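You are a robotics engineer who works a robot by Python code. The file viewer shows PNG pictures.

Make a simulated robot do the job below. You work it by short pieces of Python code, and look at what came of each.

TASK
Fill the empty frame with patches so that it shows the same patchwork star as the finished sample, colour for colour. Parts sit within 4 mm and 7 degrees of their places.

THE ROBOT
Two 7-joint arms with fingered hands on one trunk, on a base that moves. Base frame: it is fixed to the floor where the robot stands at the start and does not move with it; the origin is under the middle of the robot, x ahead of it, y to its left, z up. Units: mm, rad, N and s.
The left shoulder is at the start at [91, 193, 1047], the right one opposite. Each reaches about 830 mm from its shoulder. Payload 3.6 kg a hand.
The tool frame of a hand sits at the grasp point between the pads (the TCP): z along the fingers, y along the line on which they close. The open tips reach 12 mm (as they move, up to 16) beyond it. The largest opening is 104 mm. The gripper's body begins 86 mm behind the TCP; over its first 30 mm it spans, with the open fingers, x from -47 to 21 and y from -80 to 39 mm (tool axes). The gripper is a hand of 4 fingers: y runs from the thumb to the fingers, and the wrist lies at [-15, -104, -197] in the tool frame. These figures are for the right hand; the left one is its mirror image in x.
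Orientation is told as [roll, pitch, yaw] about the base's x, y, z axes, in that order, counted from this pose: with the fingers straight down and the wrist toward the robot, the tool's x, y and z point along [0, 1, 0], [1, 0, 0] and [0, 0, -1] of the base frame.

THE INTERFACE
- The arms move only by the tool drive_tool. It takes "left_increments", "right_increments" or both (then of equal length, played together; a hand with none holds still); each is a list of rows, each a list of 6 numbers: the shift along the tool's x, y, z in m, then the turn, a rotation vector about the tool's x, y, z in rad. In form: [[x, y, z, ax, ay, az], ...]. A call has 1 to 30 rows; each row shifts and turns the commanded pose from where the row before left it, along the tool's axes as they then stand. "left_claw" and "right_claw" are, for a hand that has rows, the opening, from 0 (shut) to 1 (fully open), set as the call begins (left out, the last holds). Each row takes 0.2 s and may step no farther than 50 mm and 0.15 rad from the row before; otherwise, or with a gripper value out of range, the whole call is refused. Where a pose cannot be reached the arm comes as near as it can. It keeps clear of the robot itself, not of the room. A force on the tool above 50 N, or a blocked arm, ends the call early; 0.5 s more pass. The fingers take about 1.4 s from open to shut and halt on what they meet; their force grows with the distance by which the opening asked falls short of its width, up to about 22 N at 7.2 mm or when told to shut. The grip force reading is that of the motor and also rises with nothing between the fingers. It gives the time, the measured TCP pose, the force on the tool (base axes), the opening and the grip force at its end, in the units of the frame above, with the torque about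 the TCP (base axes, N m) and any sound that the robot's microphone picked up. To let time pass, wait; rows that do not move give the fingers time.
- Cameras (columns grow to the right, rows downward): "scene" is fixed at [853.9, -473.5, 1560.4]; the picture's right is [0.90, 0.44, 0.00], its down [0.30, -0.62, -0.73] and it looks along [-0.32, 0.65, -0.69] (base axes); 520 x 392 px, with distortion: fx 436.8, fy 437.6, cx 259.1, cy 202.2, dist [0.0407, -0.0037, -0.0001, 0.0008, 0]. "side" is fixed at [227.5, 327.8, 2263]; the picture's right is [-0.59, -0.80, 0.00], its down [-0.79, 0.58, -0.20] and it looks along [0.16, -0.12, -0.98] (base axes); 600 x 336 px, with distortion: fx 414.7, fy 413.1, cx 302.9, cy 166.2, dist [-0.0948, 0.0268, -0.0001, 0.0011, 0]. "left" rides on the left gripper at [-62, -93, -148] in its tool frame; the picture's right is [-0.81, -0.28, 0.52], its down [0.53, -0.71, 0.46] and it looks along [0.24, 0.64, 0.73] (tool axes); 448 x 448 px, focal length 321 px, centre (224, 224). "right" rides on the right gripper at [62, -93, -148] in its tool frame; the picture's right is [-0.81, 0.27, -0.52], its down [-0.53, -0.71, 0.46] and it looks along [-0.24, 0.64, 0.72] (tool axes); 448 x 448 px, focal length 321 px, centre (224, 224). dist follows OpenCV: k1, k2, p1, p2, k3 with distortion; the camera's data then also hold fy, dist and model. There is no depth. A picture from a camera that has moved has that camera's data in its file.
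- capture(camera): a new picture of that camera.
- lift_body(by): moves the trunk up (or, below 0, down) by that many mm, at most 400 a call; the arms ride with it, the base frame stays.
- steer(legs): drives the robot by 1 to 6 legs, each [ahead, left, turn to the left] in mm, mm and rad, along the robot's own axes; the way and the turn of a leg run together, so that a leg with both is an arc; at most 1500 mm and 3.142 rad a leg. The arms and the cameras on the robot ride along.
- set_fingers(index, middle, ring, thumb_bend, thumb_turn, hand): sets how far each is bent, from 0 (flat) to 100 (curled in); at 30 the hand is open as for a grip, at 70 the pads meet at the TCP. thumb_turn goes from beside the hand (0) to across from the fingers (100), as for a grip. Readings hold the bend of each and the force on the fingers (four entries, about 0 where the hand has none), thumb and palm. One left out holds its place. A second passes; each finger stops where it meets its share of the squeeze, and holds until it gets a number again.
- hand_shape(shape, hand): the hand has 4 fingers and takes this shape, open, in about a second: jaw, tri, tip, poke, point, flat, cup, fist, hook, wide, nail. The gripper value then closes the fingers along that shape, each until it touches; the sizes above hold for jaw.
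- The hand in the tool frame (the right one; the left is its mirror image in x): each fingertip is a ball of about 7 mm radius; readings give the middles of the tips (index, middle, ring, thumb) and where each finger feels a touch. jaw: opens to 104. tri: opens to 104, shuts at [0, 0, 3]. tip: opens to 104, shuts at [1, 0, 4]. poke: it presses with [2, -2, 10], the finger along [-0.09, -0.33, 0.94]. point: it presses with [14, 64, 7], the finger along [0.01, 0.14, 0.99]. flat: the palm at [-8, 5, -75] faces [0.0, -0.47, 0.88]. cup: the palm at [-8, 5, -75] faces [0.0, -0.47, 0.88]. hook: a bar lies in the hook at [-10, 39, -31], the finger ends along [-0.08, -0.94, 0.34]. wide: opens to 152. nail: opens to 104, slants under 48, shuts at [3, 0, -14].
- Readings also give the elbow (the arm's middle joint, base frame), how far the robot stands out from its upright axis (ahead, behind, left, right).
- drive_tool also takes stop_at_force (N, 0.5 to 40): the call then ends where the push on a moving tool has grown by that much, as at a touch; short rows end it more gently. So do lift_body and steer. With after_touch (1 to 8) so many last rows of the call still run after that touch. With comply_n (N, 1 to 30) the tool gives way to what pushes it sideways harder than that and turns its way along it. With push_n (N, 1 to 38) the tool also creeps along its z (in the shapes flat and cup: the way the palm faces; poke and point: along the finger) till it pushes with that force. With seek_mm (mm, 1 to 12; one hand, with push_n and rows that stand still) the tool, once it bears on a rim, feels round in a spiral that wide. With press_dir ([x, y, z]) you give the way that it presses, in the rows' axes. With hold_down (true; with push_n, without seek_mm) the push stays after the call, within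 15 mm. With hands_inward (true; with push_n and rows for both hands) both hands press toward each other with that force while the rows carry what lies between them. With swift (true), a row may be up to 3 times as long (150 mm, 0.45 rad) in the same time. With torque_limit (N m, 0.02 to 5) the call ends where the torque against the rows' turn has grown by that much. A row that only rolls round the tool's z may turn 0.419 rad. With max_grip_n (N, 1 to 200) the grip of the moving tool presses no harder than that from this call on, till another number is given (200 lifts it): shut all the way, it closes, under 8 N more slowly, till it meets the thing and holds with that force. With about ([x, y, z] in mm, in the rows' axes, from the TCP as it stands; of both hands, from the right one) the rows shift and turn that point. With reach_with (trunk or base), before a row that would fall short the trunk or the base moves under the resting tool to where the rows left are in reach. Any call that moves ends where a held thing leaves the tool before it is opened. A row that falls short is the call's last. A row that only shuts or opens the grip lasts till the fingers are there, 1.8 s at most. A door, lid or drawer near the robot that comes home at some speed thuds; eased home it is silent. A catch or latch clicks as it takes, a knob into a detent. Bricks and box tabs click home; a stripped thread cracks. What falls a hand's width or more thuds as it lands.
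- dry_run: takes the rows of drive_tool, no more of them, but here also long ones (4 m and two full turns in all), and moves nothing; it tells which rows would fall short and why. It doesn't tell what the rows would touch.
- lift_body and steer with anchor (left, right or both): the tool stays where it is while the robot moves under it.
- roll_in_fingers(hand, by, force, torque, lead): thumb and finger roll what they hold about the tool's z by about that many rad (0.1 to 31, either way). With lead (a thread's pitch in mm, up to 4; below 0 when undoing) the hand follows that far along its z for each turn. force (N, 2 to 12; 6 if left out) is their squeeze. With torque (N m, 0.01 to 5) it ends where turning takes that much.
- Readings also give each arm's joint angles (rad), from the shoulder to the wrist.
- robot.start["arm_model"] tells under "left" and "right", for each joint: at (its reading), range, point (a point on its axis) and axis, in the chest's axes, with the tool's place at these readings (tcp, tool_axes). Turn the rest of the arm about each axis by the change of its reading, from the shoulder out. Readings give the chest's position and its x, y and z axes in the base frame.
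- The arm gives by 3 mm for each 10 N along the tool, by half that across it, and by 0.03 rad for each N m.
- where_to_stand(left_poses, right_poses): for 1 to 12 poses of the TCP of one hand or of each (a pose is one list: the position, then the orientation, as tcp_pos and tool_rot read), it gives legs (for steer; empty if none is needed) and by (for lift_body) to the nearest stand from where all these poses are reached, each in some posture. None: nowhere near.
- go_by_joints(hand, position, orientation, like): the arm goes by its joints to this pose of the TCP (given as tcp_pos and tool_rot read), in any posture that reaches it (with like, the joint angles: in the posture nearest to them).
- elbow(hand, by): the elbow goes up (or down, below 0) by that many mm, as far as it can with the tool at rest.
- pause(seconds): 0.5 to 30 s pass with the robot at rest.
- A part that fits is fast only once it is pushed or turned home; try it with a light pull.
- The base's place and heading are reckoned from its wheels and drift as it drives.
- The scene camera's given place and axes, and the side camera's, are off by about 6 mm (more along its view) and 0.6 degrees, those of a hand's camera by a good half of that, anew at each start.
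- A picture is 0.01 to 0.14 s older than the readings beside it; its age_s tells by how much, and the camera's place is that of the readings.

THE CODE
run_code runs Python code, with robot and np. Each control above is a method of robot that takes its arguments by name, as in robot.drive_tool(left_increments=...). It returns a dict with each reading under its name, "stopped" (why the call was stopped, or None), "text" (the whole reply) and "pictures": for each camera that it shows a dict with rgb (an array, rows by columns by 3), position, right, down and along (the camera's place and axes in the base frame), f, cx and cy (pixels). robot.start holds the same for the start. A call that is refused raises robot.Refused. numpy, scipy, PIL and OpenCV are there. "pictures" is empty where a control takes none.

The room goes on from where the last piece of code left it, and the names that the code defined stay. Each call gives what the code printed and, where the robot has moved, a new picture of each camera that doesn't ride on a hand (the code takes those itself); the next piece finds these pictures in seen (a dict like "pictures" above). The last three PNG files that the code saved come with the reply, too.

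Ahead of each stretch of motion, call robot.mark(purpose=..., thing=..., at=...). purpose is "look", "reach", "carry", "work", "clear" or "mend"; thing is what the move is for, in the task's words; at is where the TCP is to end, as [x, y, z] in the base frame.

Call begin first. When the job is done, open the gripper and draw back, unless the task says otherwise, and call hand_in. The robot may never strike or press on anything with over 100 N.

Request:
begin()

```text
The code runs in /workdir/runs/start0.
time: 0.0
left_tcp_pos: [534.2, 175.3, 1067.5]
left_tool_rot: [-0.001, 0.0, 0.0]
left_ft_force: [-0.2, 0.5, 0.1]
left_ft_torque: [-0.02, -0.01, -0.02]
left_finger_gap: 103.6
left_grip_force: 0.1
left_shape: jaw
left_bend: [30.0, 30.0, 30.0, 30.0, 97.0]
left_finger forces: [0.1, 0.1, 0.0, 0.1, 0.0, 0.0]
left_fingertips: [[-6.4, 57.9, 2.8], [10.3, 59.1, 4.5], [27.9, 60.7, -0.1], [-0.3, -59.4, 1.3]]
left_joint angles: [2.157, 0.689, -0.752, 1.871, 1.143, -2.011, 0.871]
left_elbow: [343.7, 376.1, 1057.2]
right_tcp_pos: [538.4, -188.1, 1008.6]
right_tool_rot: [0.001, -0.001, -0.001]
right_ft_force: [-0.3, -1.3, 0.1]
right_ft_torque: [0.02, 0.01, -0.04]
right_finger_gap: 103.4
right_grip_force: 0.1
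right_shape: jaw
right_bend: [30.0, 30.0, 30.0, 30.0, 97.0]
right_finger forces: [0.0, 0.1, 0.1, 0.0, 0.1, 0.0]
right_fingertips: [[6.0, 58.5, 2.9], [-11.0, 59.6, 4.0], [-27.7, 58.8, -0.5], [0.5, -59.8, 2.6]]
right_joint angles: [2.016, 0.803, -0.785, 1.983, -2.03, 1.88, -2.255]
right_elbow: [321.3, -403.3, 1028.6]
trunk travel left (down, up): [-275.0, 261.0]
robot x, y, heading: [2.3, -1.2, -0.003]
stands out: [615.0, 288.0, 454.0, 480.0]
chest position: [75.1, -0.3, 1057.9]
chest axes: [[0.8142, 0.0, -0.5806], [0.0, 1.0, 0.0], [0.5806, 0.0, 0.8142]]
at 0 s; pictures: scene, side
```

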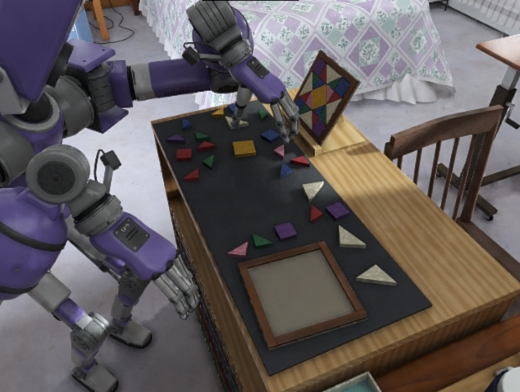

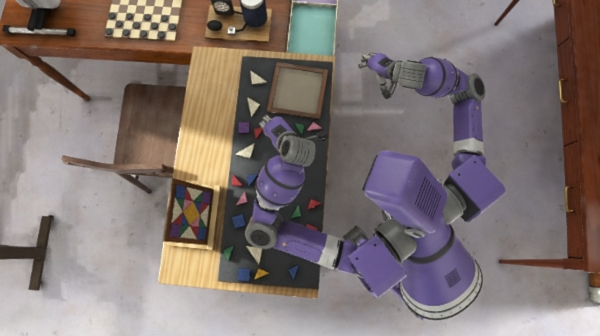

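```python
import numpy as np, cv2
from PIL import Image
print(robot.start.keys())
P={}
for c in ['scene','side','left','right']:
    r=robot.capture(camera=c)
    P[c]=r['pictures'][c]
    print(c,{k:v for k,v in P[c].items() if k!='rgb'})
def save(im,name,s=1,box=None):
    if box is not None:
        im=im[box[1]:box[3],box[0]:box[2]]
    im=cv2.resize(np.ascontiguousarray(im),None,fx=s,fy=s,interpolation=cv2.INTER_CUBIC)
    Image.fromarray(im).save(name)
save(P['scene']['rgb'],'a.png',3)
save(P['left']['rgb'],'b.png',2)
save(P['right']['rgb'],'c.png',2)
print(robot.start['arm_model'])
```

```text
dict_keys(['stopped', 'text', 'time', 'left_tcp_pos', 'left_tool_rot', 'left_ft_force', 'left_ft_torque', 'left_finger_gap', 'left_grip_force', 'left_shape', 'left_bend', 'left_finger forces', 'left_fingertips', 'left_joint angles', 'left_elbow', 'right_tcp_pos', 'right_tool_rot', 'right_ft_force', 'right_ft_torque', 'right_finger_gap', 'right_grip_force', 'right_shape', 'right_bend', 'right_finger forces', 'right_fingertips', 'right_joint angles', 'right_elbow', 'trunk travel left (down, up)', 'robot x, y, heading', 'stands out', 'chest position', 'chest axes', 'pictures', 'arm_model'])
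scene {'position': array([ 853.9, -473.5, 1560.4]), 'right': array([0.8968, 0.4425, 0.    ]), 'down': array([ 0.3045, -0.6171, -0.7256]), 'along': array([-0.3211,  0.6507, -0.6881]), 'f': 436.8, 'cx': 259.1, 'cy': 202.2, 'fy': 437.6, 'dist': array([ 0.0407, -0.0037, -0.0001,  0.0008,  0.    ]), 'model': 'radial', 'age_s': 0.05}
side {'position': array([ 227.5,  327.8, 2263. ]), 'right': array([-0.5948, -0.8039,  0.    ]), 'down': array([-0.7868,  0.5822, -0.2049]), 'along': array([ 0.1647, -0.1219, -0.9788]), 'f': 414.7, 'cx': 302.9, 'cy': 166.2, 'fy': 413.1, 'dist': array([-0.0948,  0.0268, -0.0001,  0.0011,  0.    ]), 'model': 'radial', 'age_s': 0.089}
left {'position': array([ 440.9,  112.7, 1214.7]), 'right': array([-0.2761, -0.8106, -0.5164]), 'down': array([-0.7146,  0.5325, -0.4537]), 'along': array([ 0.6428,  0.2437, -0.7263]), 'f': 321.2, 'cx': 224.0, 'cy': 224.0, 'age_s': 0.048}
right {'position': array([ 445. , -126.1, 1154. ]), 'right': array([ 0.2744, -0.8103,  0.5178]), 'down': array([-0.7128, -0.5329, -0.456 ]), 'along': array([ 0.6455, -0.2439, -0.7238]), 'f': 321.2, 'cx': 224.0, 'cy': 224.0, 'age_s': 0.029}
{'left': {'at': [2.1567, 0.6901, -0.75224, 1.87082, 1.14354, -2.0101, 0.8704], 'range': [[-1.15192, 2.96706], [-0.40143, 2.56563], [-2.56563, 2.56563], [0.03491, 2.51327], [-2.86234, 2.86234], [-2.00713, 2.00713], [-3.00197, 3.00197]], 'point': [[20.0, 124.6, 0.0], [20.0, 192.6, 0.0], [80.1, 252.2, 39.9], [219.3, 375.9, 157.8], [215.7, 325.3, 240.1], [170.7, 189.9, 374.3], [223.2, 189.9, 357.7]], 'axis': [[0.0, -1.0, 0.0], [-0.553, 0.0, 0.8332], [-0.6426, -0.6366, -0.4264], [0.7651, -0.5631, -0.3123], [0.2295, 0.6916, -0.6849], [-0.2305, -0.6451, -0.7286], [-0.9535, 0.0001, 0.3015]], 'slides': [False, False, False, False, False, False, False], 'tcp':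 [370.2, 174.8, 274.2], 'tool_axes': [[-0.0001, 1.0, -0.0007], [0.8146, 0.0005, 0.58], [0.58, -0.0005, -0.8146]]}, 'right': {'at': [2.01516, 0.80285, -0.78592, 1.98269, -2.02999, 1.87902, -2.25514], 'range': [[-1.15192, 2.96706], [-0.40143, 2.56563], [-2.56563, 2.56563], [0.03491, 2.51327], [-2.86234, 2.86234], [-2.00713, 2.00713], [-3.00197, 3.00197]], 'point': [[20.0, -124.6, 0.0], [20.0, -192.6, 0.0], [78.7, -259.9, 27.9], [220.2, -402.7, 118.1], [228.8, -348.1, 197.5], [207.6, -203.6, 327.8], [260.1, -203.6, 311.3]], 'axis': [[0.0, -1.0, 0.0], [0.4298, 0.0, -0.9029], [0.6272, -0.7193, 0.2986], [-0.7631, -0.4909, 0.4203], [-0.1083, 0.7383, 0.6657], [-0.2329, 0.6321, -0.739], [0.9538, 0.0, -0.3006]], 'slides': [False, False, False, False, False, False, False], 'tcp': [407.2, -188.6, 227.9], 'tool_axes': [[0.0, 1.0, 0.0], [0.814, 0.0, 0.5808], [0.5808, 0.0, -0.814]]}}
at 0 s; pictures: a.png, b.png, c.png
```

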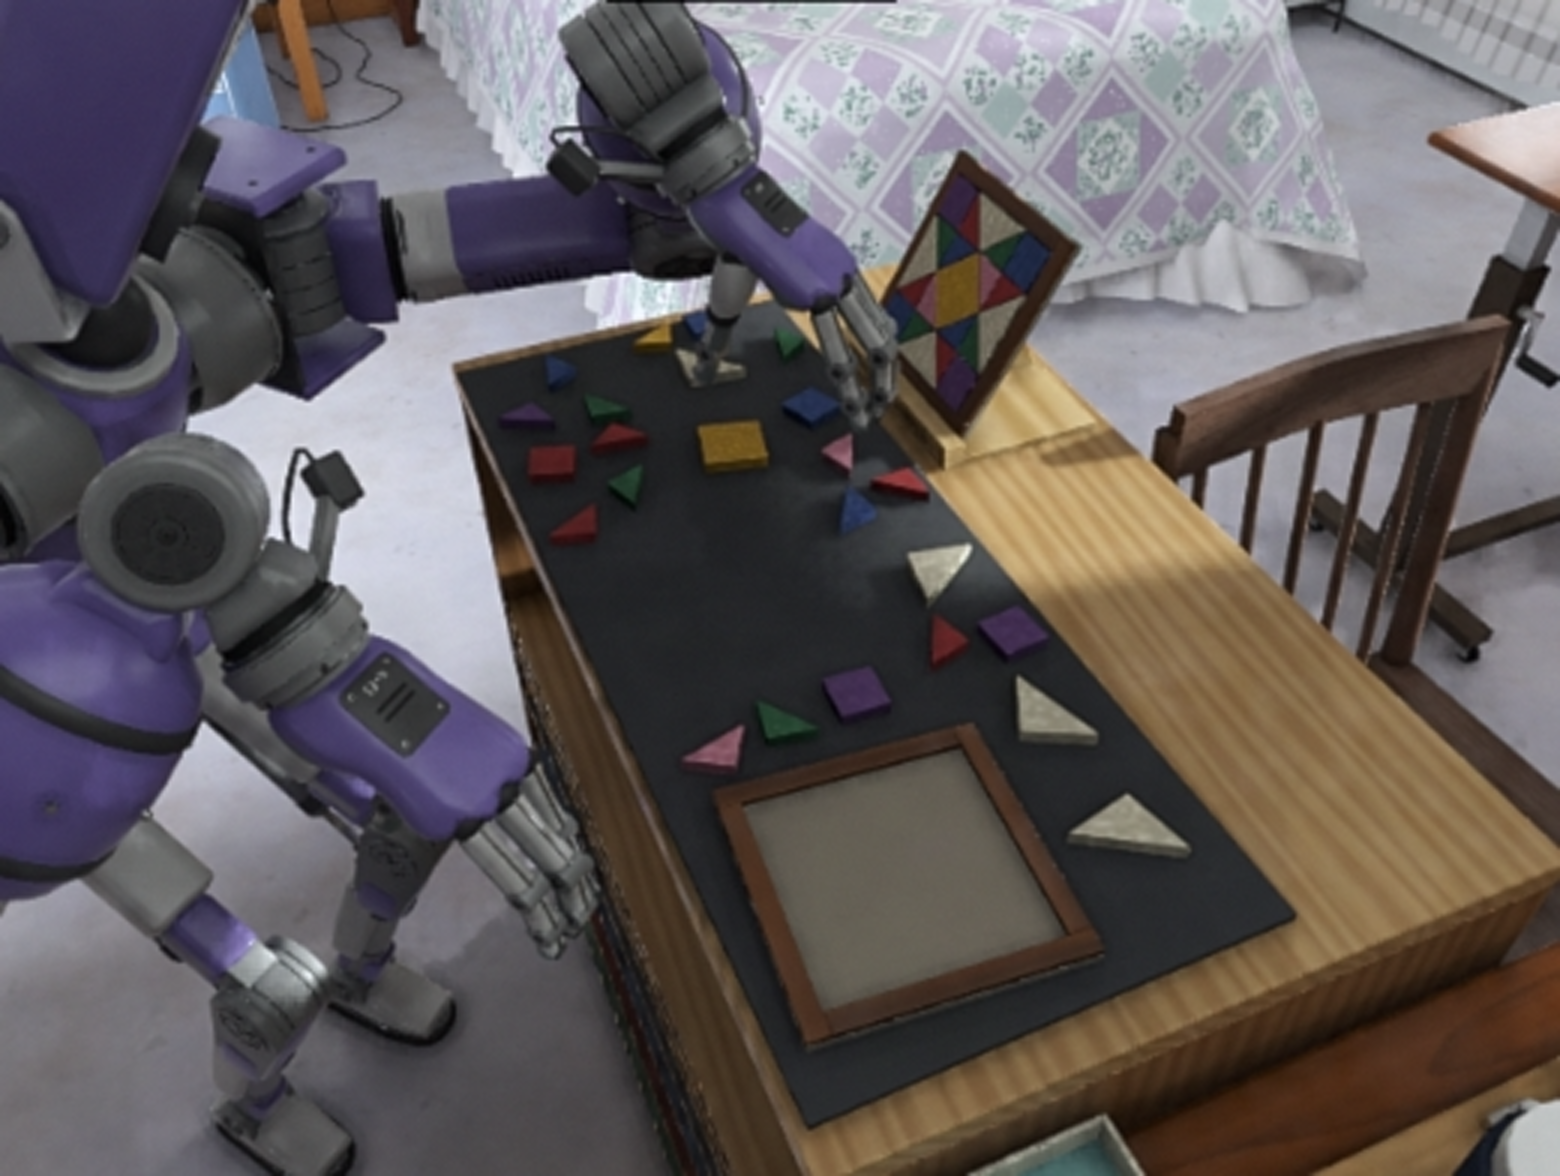

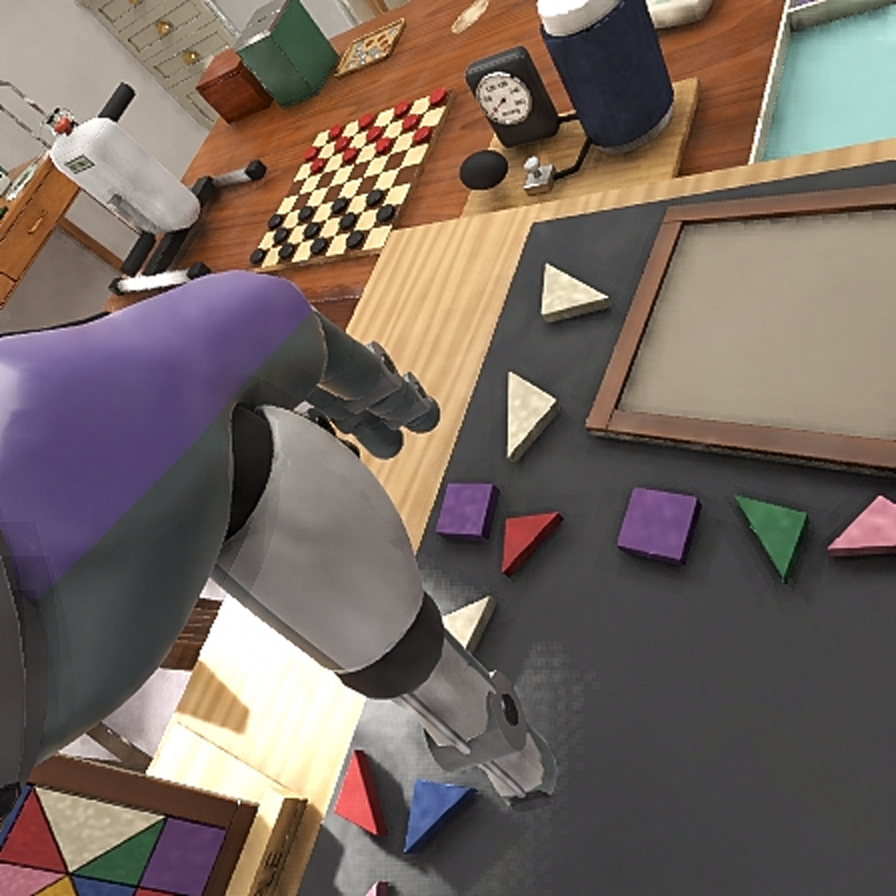

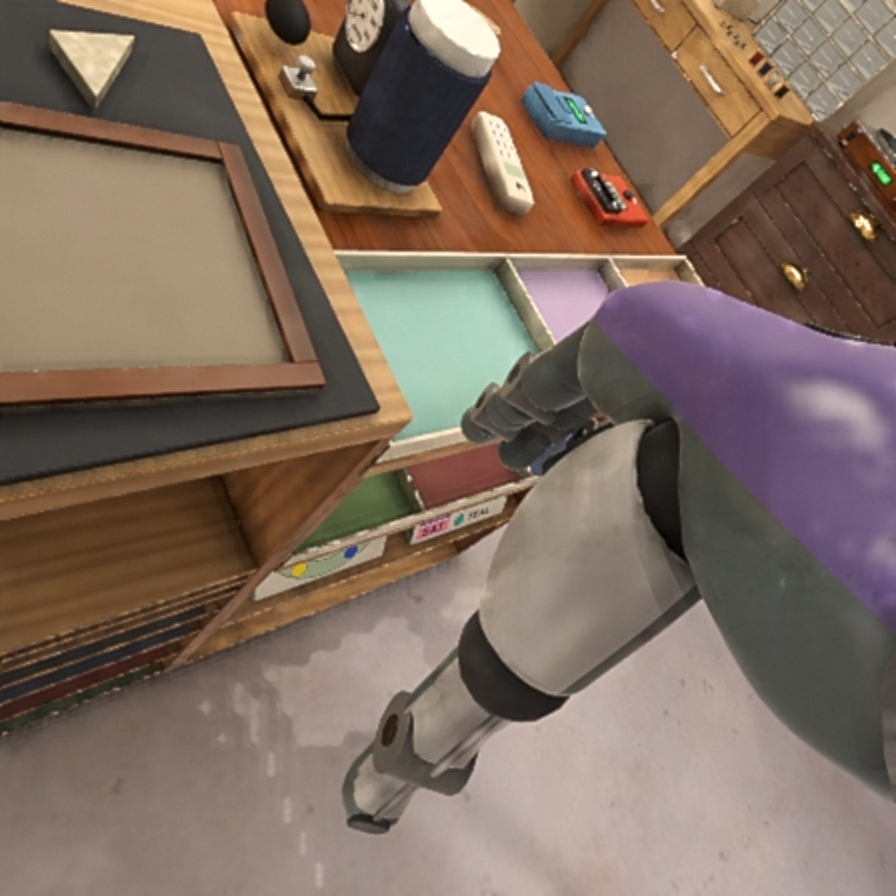

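```python
def avg(c,n=6):
    ims=[]
    for i in range(n):
        p=robot.capture(camera=c)['pictures'][c]
        ims.append(p['rgb'].astype(float))
    p=dict(p); p['rgb']=np.clip(np.mean(ims,0),0,255).astype(np.uint8); p['std']=np.std(ims,0).mean()
    return p
P0={c:avg(c) for c in ['scene','side','left','right']}
print({c:P0[c]['std'] for c in P0})
save(P0['side']['rgb'],'a.png',5,(150,30,350,310))
save(P0['scene']['rgb'],'b.png',8,(280,40,380,170))
save(P0['side']['rgb'],'c.png',12,(155,165,230,260))
```

```text
{'scene': np.float64(0.6639822470208531), 'side': np.float64(0.708980644519734), 'left': np.float64(2.726404691190313), 'right': np.float64(4.902476669761577)}
at 0 s; pictures: a.png, b.png, c.png
```

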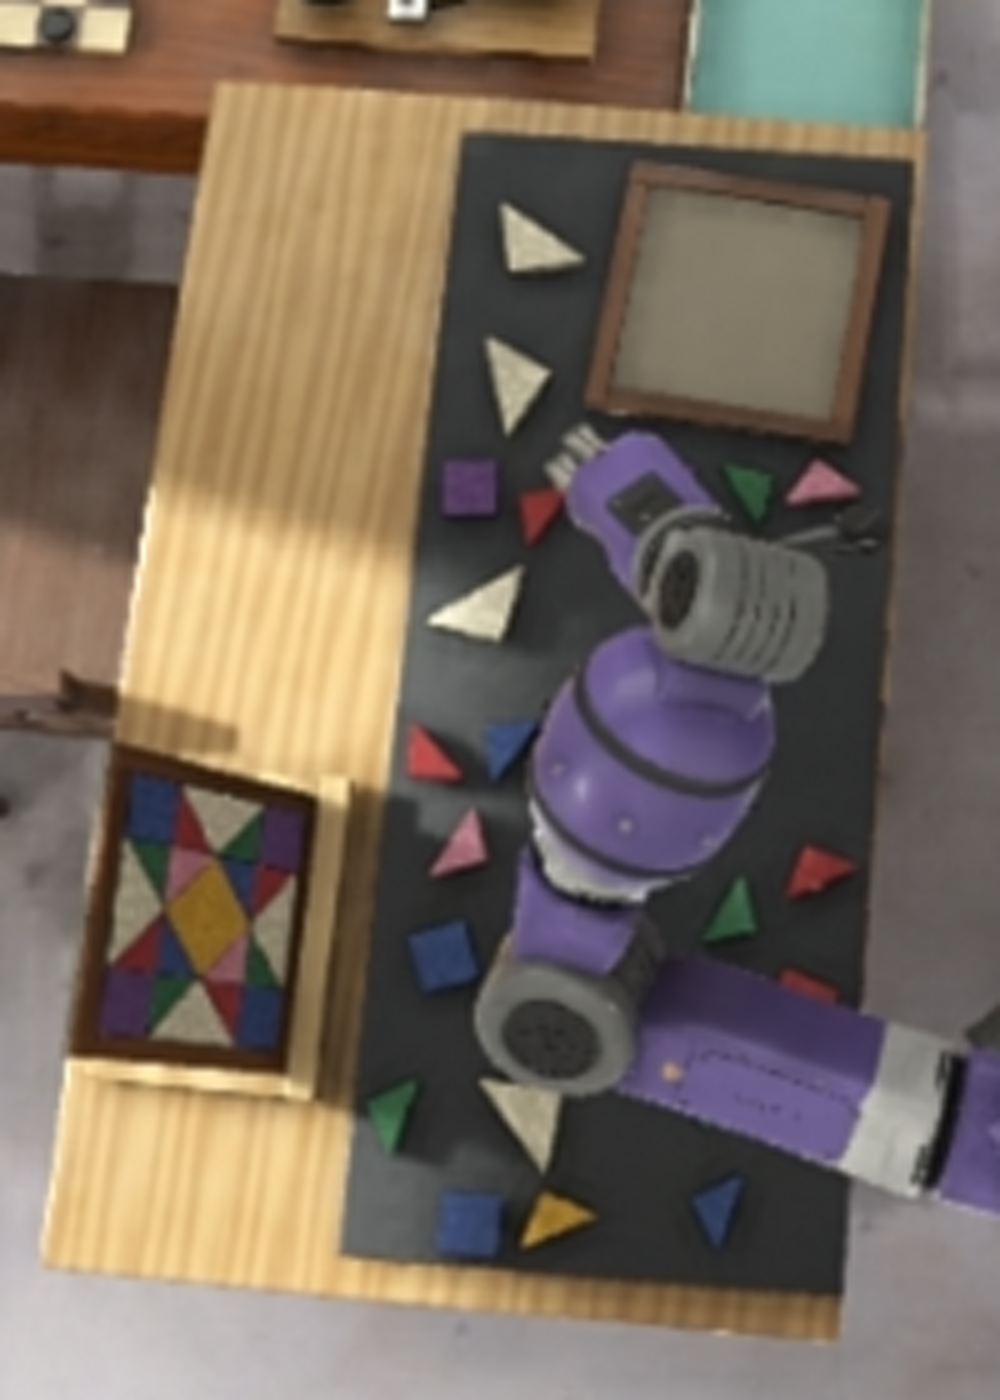

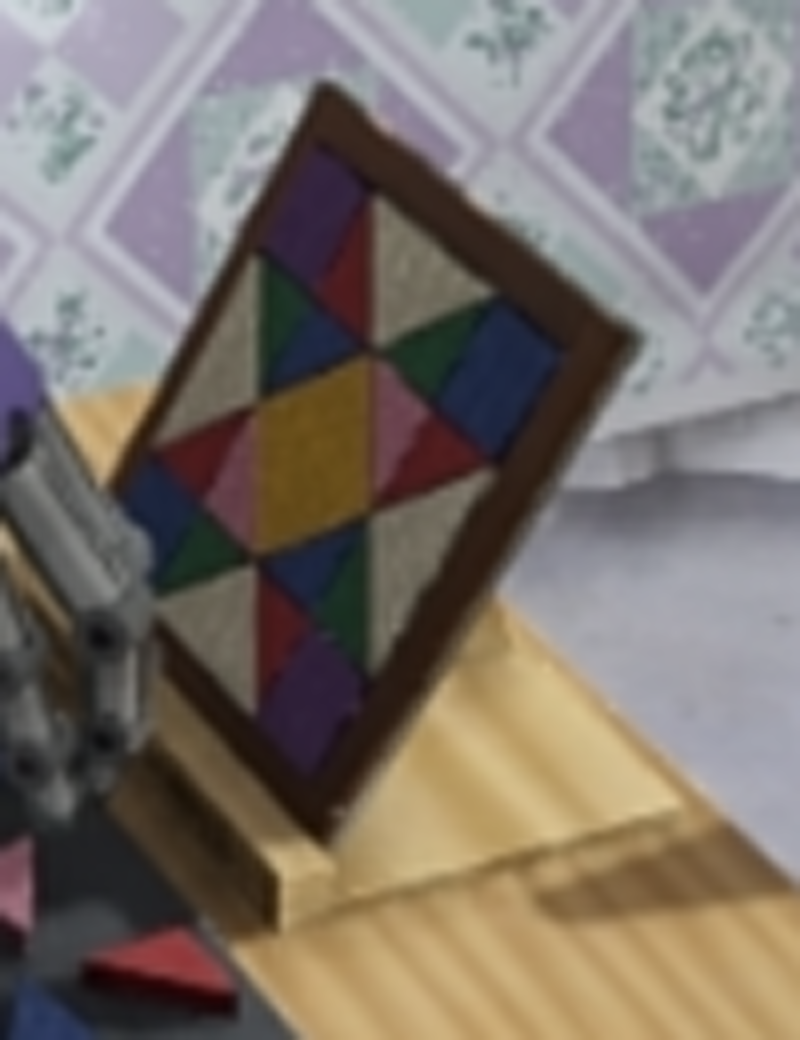

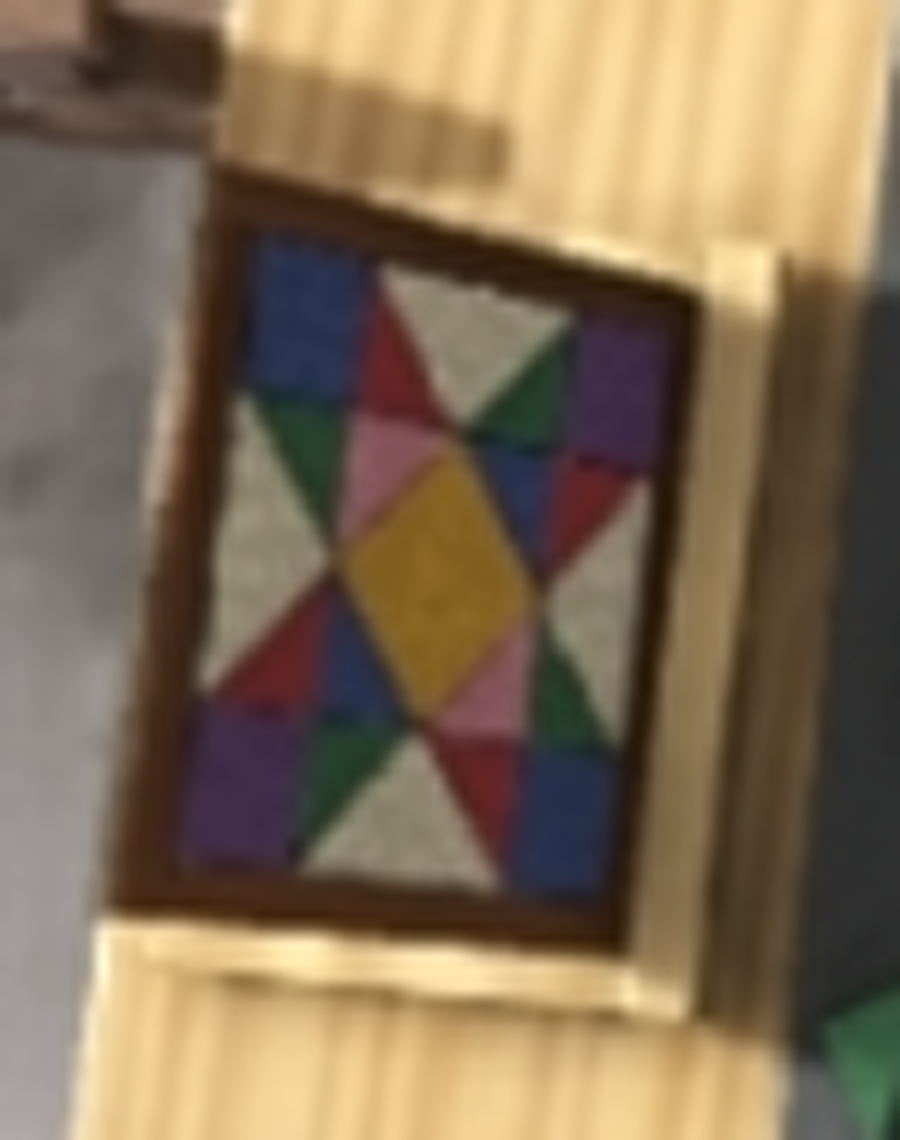

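```python
from scipy.spatial.transform import Rotation as Rot
from scipy.optimize import least_squares
def camK(p):
    K=np.array([[p['f'],0,p['cx']],[0,p.get('fy',p['f']),p['cy']],[0,0,1.]])
    d=np.array(p.get('dist',np.zeros(5)),float)
    R=np.array([p['right'],p['down'],p['along']],float)
    U,_,Vt=np.linalg.svd(R); R=U@Vt
    return K,d,R,np.array(p['position'],float)
def proj(p,X):
    K,d,R,c=camK(p); X=np.asarray(X,float); sh=X.shape
    Y=(X.reshape(-1,3)-c)@R.T
    x=Y[:,0]/Y[:,2]; y=Y[:,1]/Y[:,2]; r2=x*x+y*y
    k=1+d[0]*r2+d[1]*r2**2+d[4]*r2**3
    xd=x*k+2*d[2]*x*y+d[3]*(r2+2*x*x); yd=y*k+d[2]*(r2+2*y*y)+2*d[3]*x*y
    return np.stack([K[0,0]*xd+K[0,2],K[1,1]*yd+K[1,2]],-1).reshape(sh[:-1]+(2,))
def ray(p,uv):
    K,d,R,c=camK(p)
    n=cv2.undistortPoints(np.array(uv,float).reshape(-1,1,2),K,d).reshape(-1,2)
    v=np.c_[n,np.ones(len(n))]@R
    return c,v/np.linalg.norm(v,axis=1,keepdims=True)
def onz(p,uv,z):
    c,v=ray(p,uv); return c+v*((z-c[2])/v[:,2])[:,None]
def tri(obs):
    A=np.zeros((3,3));b=np.zeros(3);L=[]
    for p,uv in obs:
        c,v=ray(p,uv); v=v[0]; M=np.eye(3)-np.outer(v,v); A+=M;b+=M@c;L.append((M,c))
    X=np.linalg.solve(A,b)
    return X,[round(float(np.linalg.norm(M@(X-c))),1) for M,c in L]
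sc=lambda u,v:(P0['scene'],[(u+.5)/3-.5,(v+.5)/3-.5])
sd=lambda u,v:(P0['side'],[150+(u+.5)/5-.5,30+(v+.5)/5-.5])
lf=lambda u,v:(P0['left'],[(u+.5)/2-.5,(v+.5)/2-.5])
rt=lambda u,v:(P0['right'],[(u+.5)/2-.5,(v+.5)/2-.5])
np.set_printoptions(precision=1,suppress=True,linewidth=150)
print('mat far right',tri([sc(1296,914),sd(463,131),lf(533,223),rt(200,34)]))
print('mat near right',tri([sc(812,1126),sd(913,160),rt(379,408)]))
print('frame far right',tri([sc(1103,945),sd(634,161),lf(668,207),rt(239,144)]))
print('frame near right',tri([sc(808,1040),sd(889,198),rt(325,383)]))
print('frame far left',tri([sc(973,724),sd(586,405),lf(586,427)]))
print('frame near left',tri([sc(714,792),sd(851,441)]))
print('table near left',tri([sc(453,366),sd(838,1338)]))
print('table near right',tri([sc(815,1185),sd(925,130),rt(411,417)]))
```

```text
mat far right (array([937.3,  83.3, 848.5]), [7.6, 1.9, 1.3, 7.5])
mat near right (array([ 720.3, -171.8,  847. ]), [6.3, 0.8, 6.3])
frame far right (array([835.7,  -1. , 862.5]), [7.0, 1.3, 1.6, 7.0])
frame near right (array([ 700.7, -134.1,  862. ]), [5.9, 1.4, 6.4])
frame far left (array([703. , 136.6, 863.3]), [2.9, 0.7, 2.3])
frame near left (array([569.3,   2.4, 865.9]), [1.5, 1.5])
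table near left (array([ 79. , 376.3, 840.6]), [2.1, 2.1])
table near right (array([ 735.5, -196.2,  840.2]), [4.7, 2.1, 5.5])
at 0 s; pictures: none, as the robot has not moved
```

```python
def ortho(p,c,half,z,s=4,ang=0):
    # view from above: image up = direction ang, right = ang-90deg
    hx,hy=(half,half) if np.isscalar(half) else half
    up=np.array([np.cos(ang),np.sin(ang)]); rg=np.array([np.sin(ang),-np.cos(ang)])
    a=(np.arange(int(2*hx*s))+.5)/s-hx; b=hy-(np.arange(int(2*hy*s))+.5)/s
    A,B=np.meshgrid(a,b)
    XY=np.array(c[:2])+A[...,None]*rg+B[...,None]*up
    X=np.concatenate([XY,np.full(A.shape+(1,),z)],-1)
    uv=proj(p,X).astype(np.float32)
    im=cv2.remap(p['rgb'],uv[...,0],uv[...,1],cv2.INTER_CUBIC)
    def topx(xy):
        d=np.asarray(xy,float)[...,:2]-np.array(c[:2]); return np.stack([(d@rg+hx)*s-.5,(hy-d@up)*s-.5],-1)
    def toxy(uv):
        uv=np.asarray(uv,float); return np.array(c[:2])+((uv[...,0:1]+.5)/s-hx)*rg+(hy-(uv[...,1:2]+.5)/s)*up
    return im,topx,toxy
TA=np.radians(49)
nT=np.array([np.cos(TA),np.sin(TA)]); tT=np.array([np.sin(TA),-np.cos(TA)])
cT=250*tT+520*nT
for c,n in [('scene','a.png'),('side','b.png'),('left','c.png')]:
    im,topx,toxy=ortho(P0[c],cT,(450,200),857,2,TA)
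    Image.fromarray(im).save(n)
```

```text
at 0 s; pictures: a.png, b.png, c.png
```

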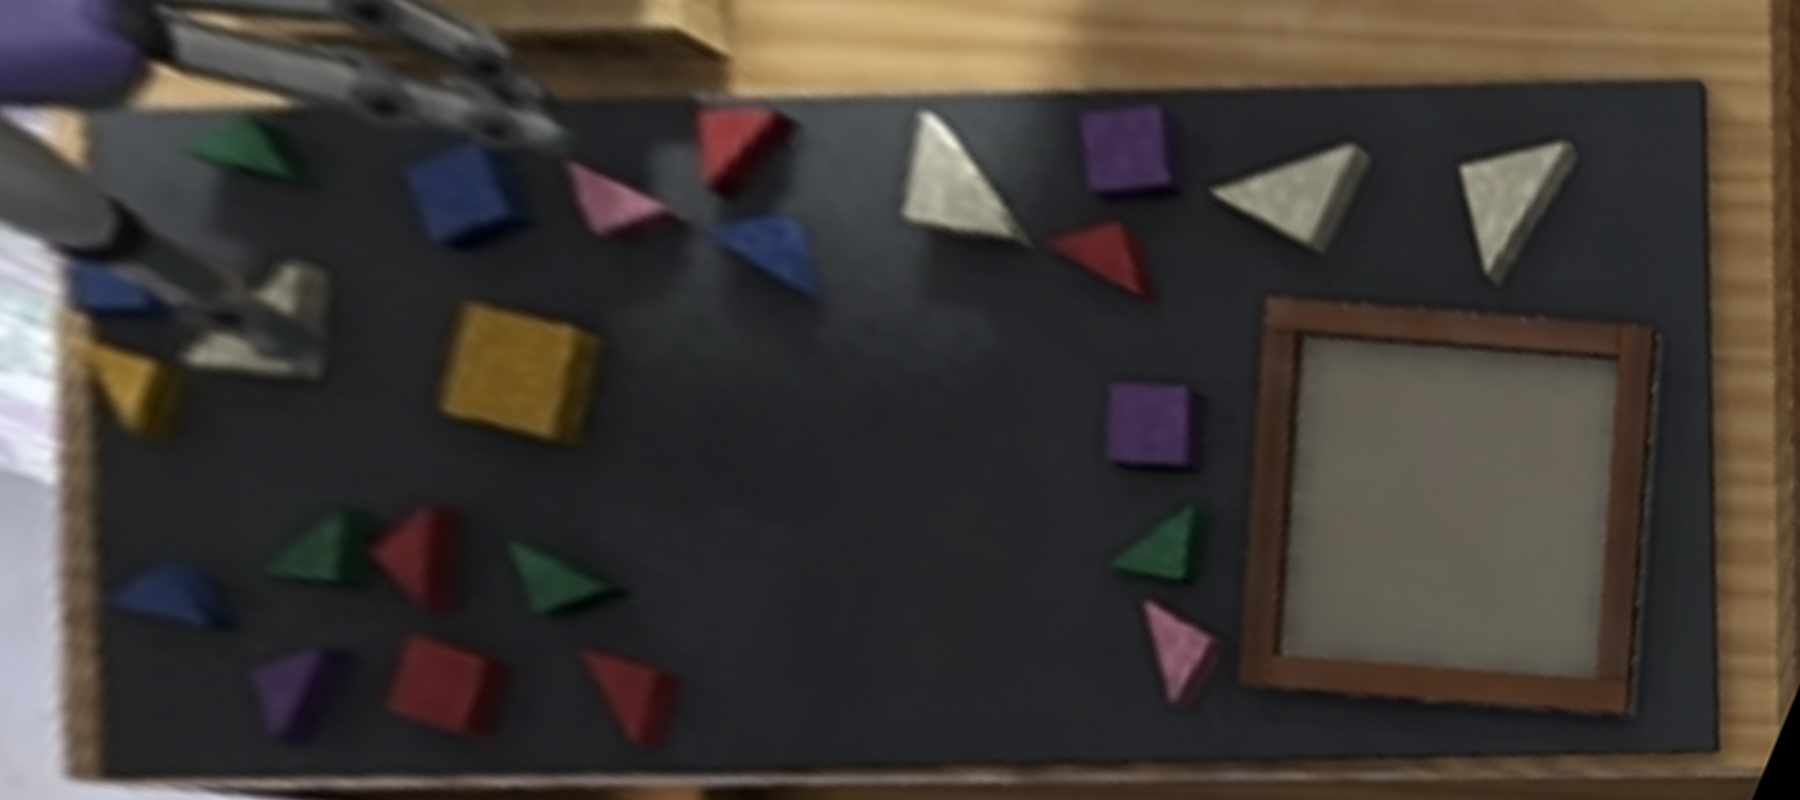

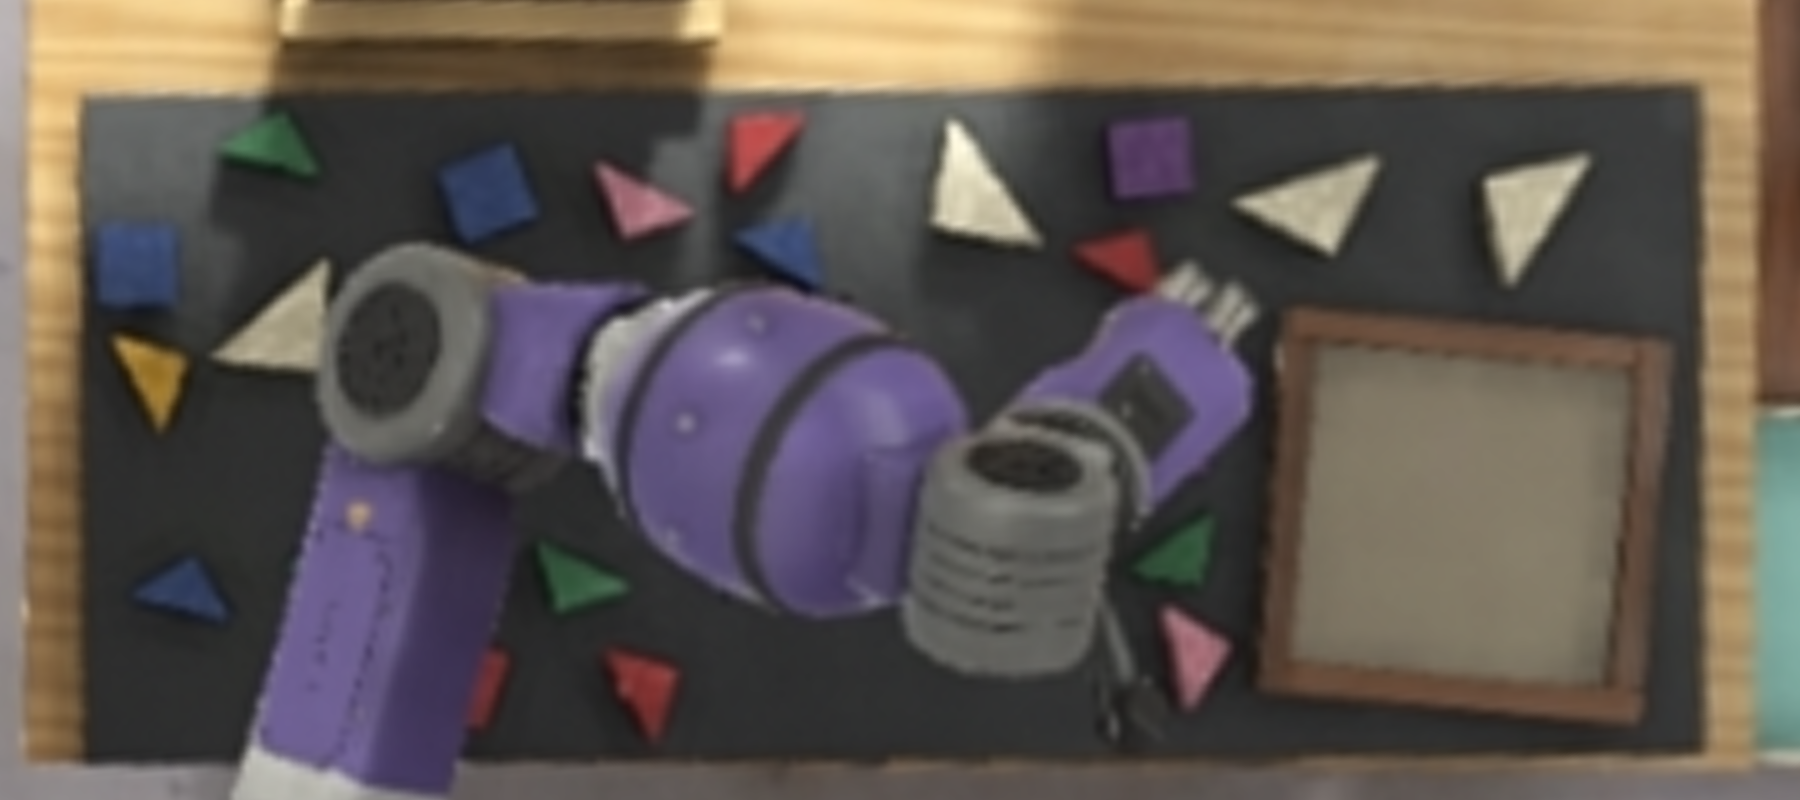

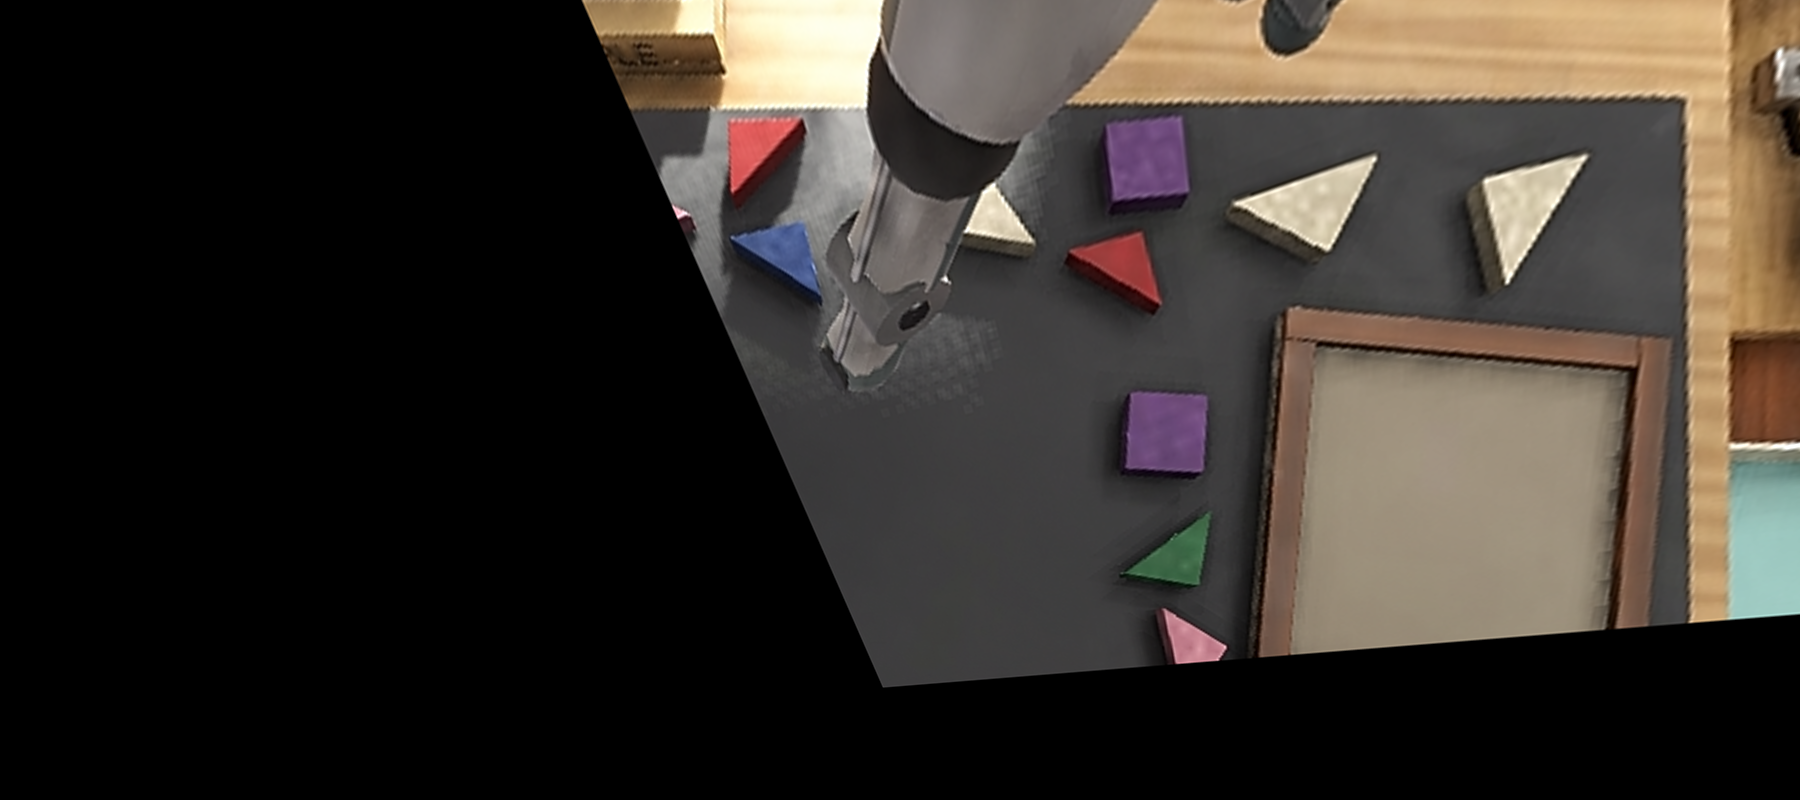

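```python
P0['left']=avg('left',16);P0['right']=avg('right',24)
save(P0['left']['rgb'],'a.png',6,(205,85,448,305))
save(P0['right']['rgb'],'b.png',7,(0,0,210,230))
save(P0['scene']['rgb'],'c.png',8,(220,210,410,360))
```

```text
at 0 s; pictures: a.png, b.png, c.png
```

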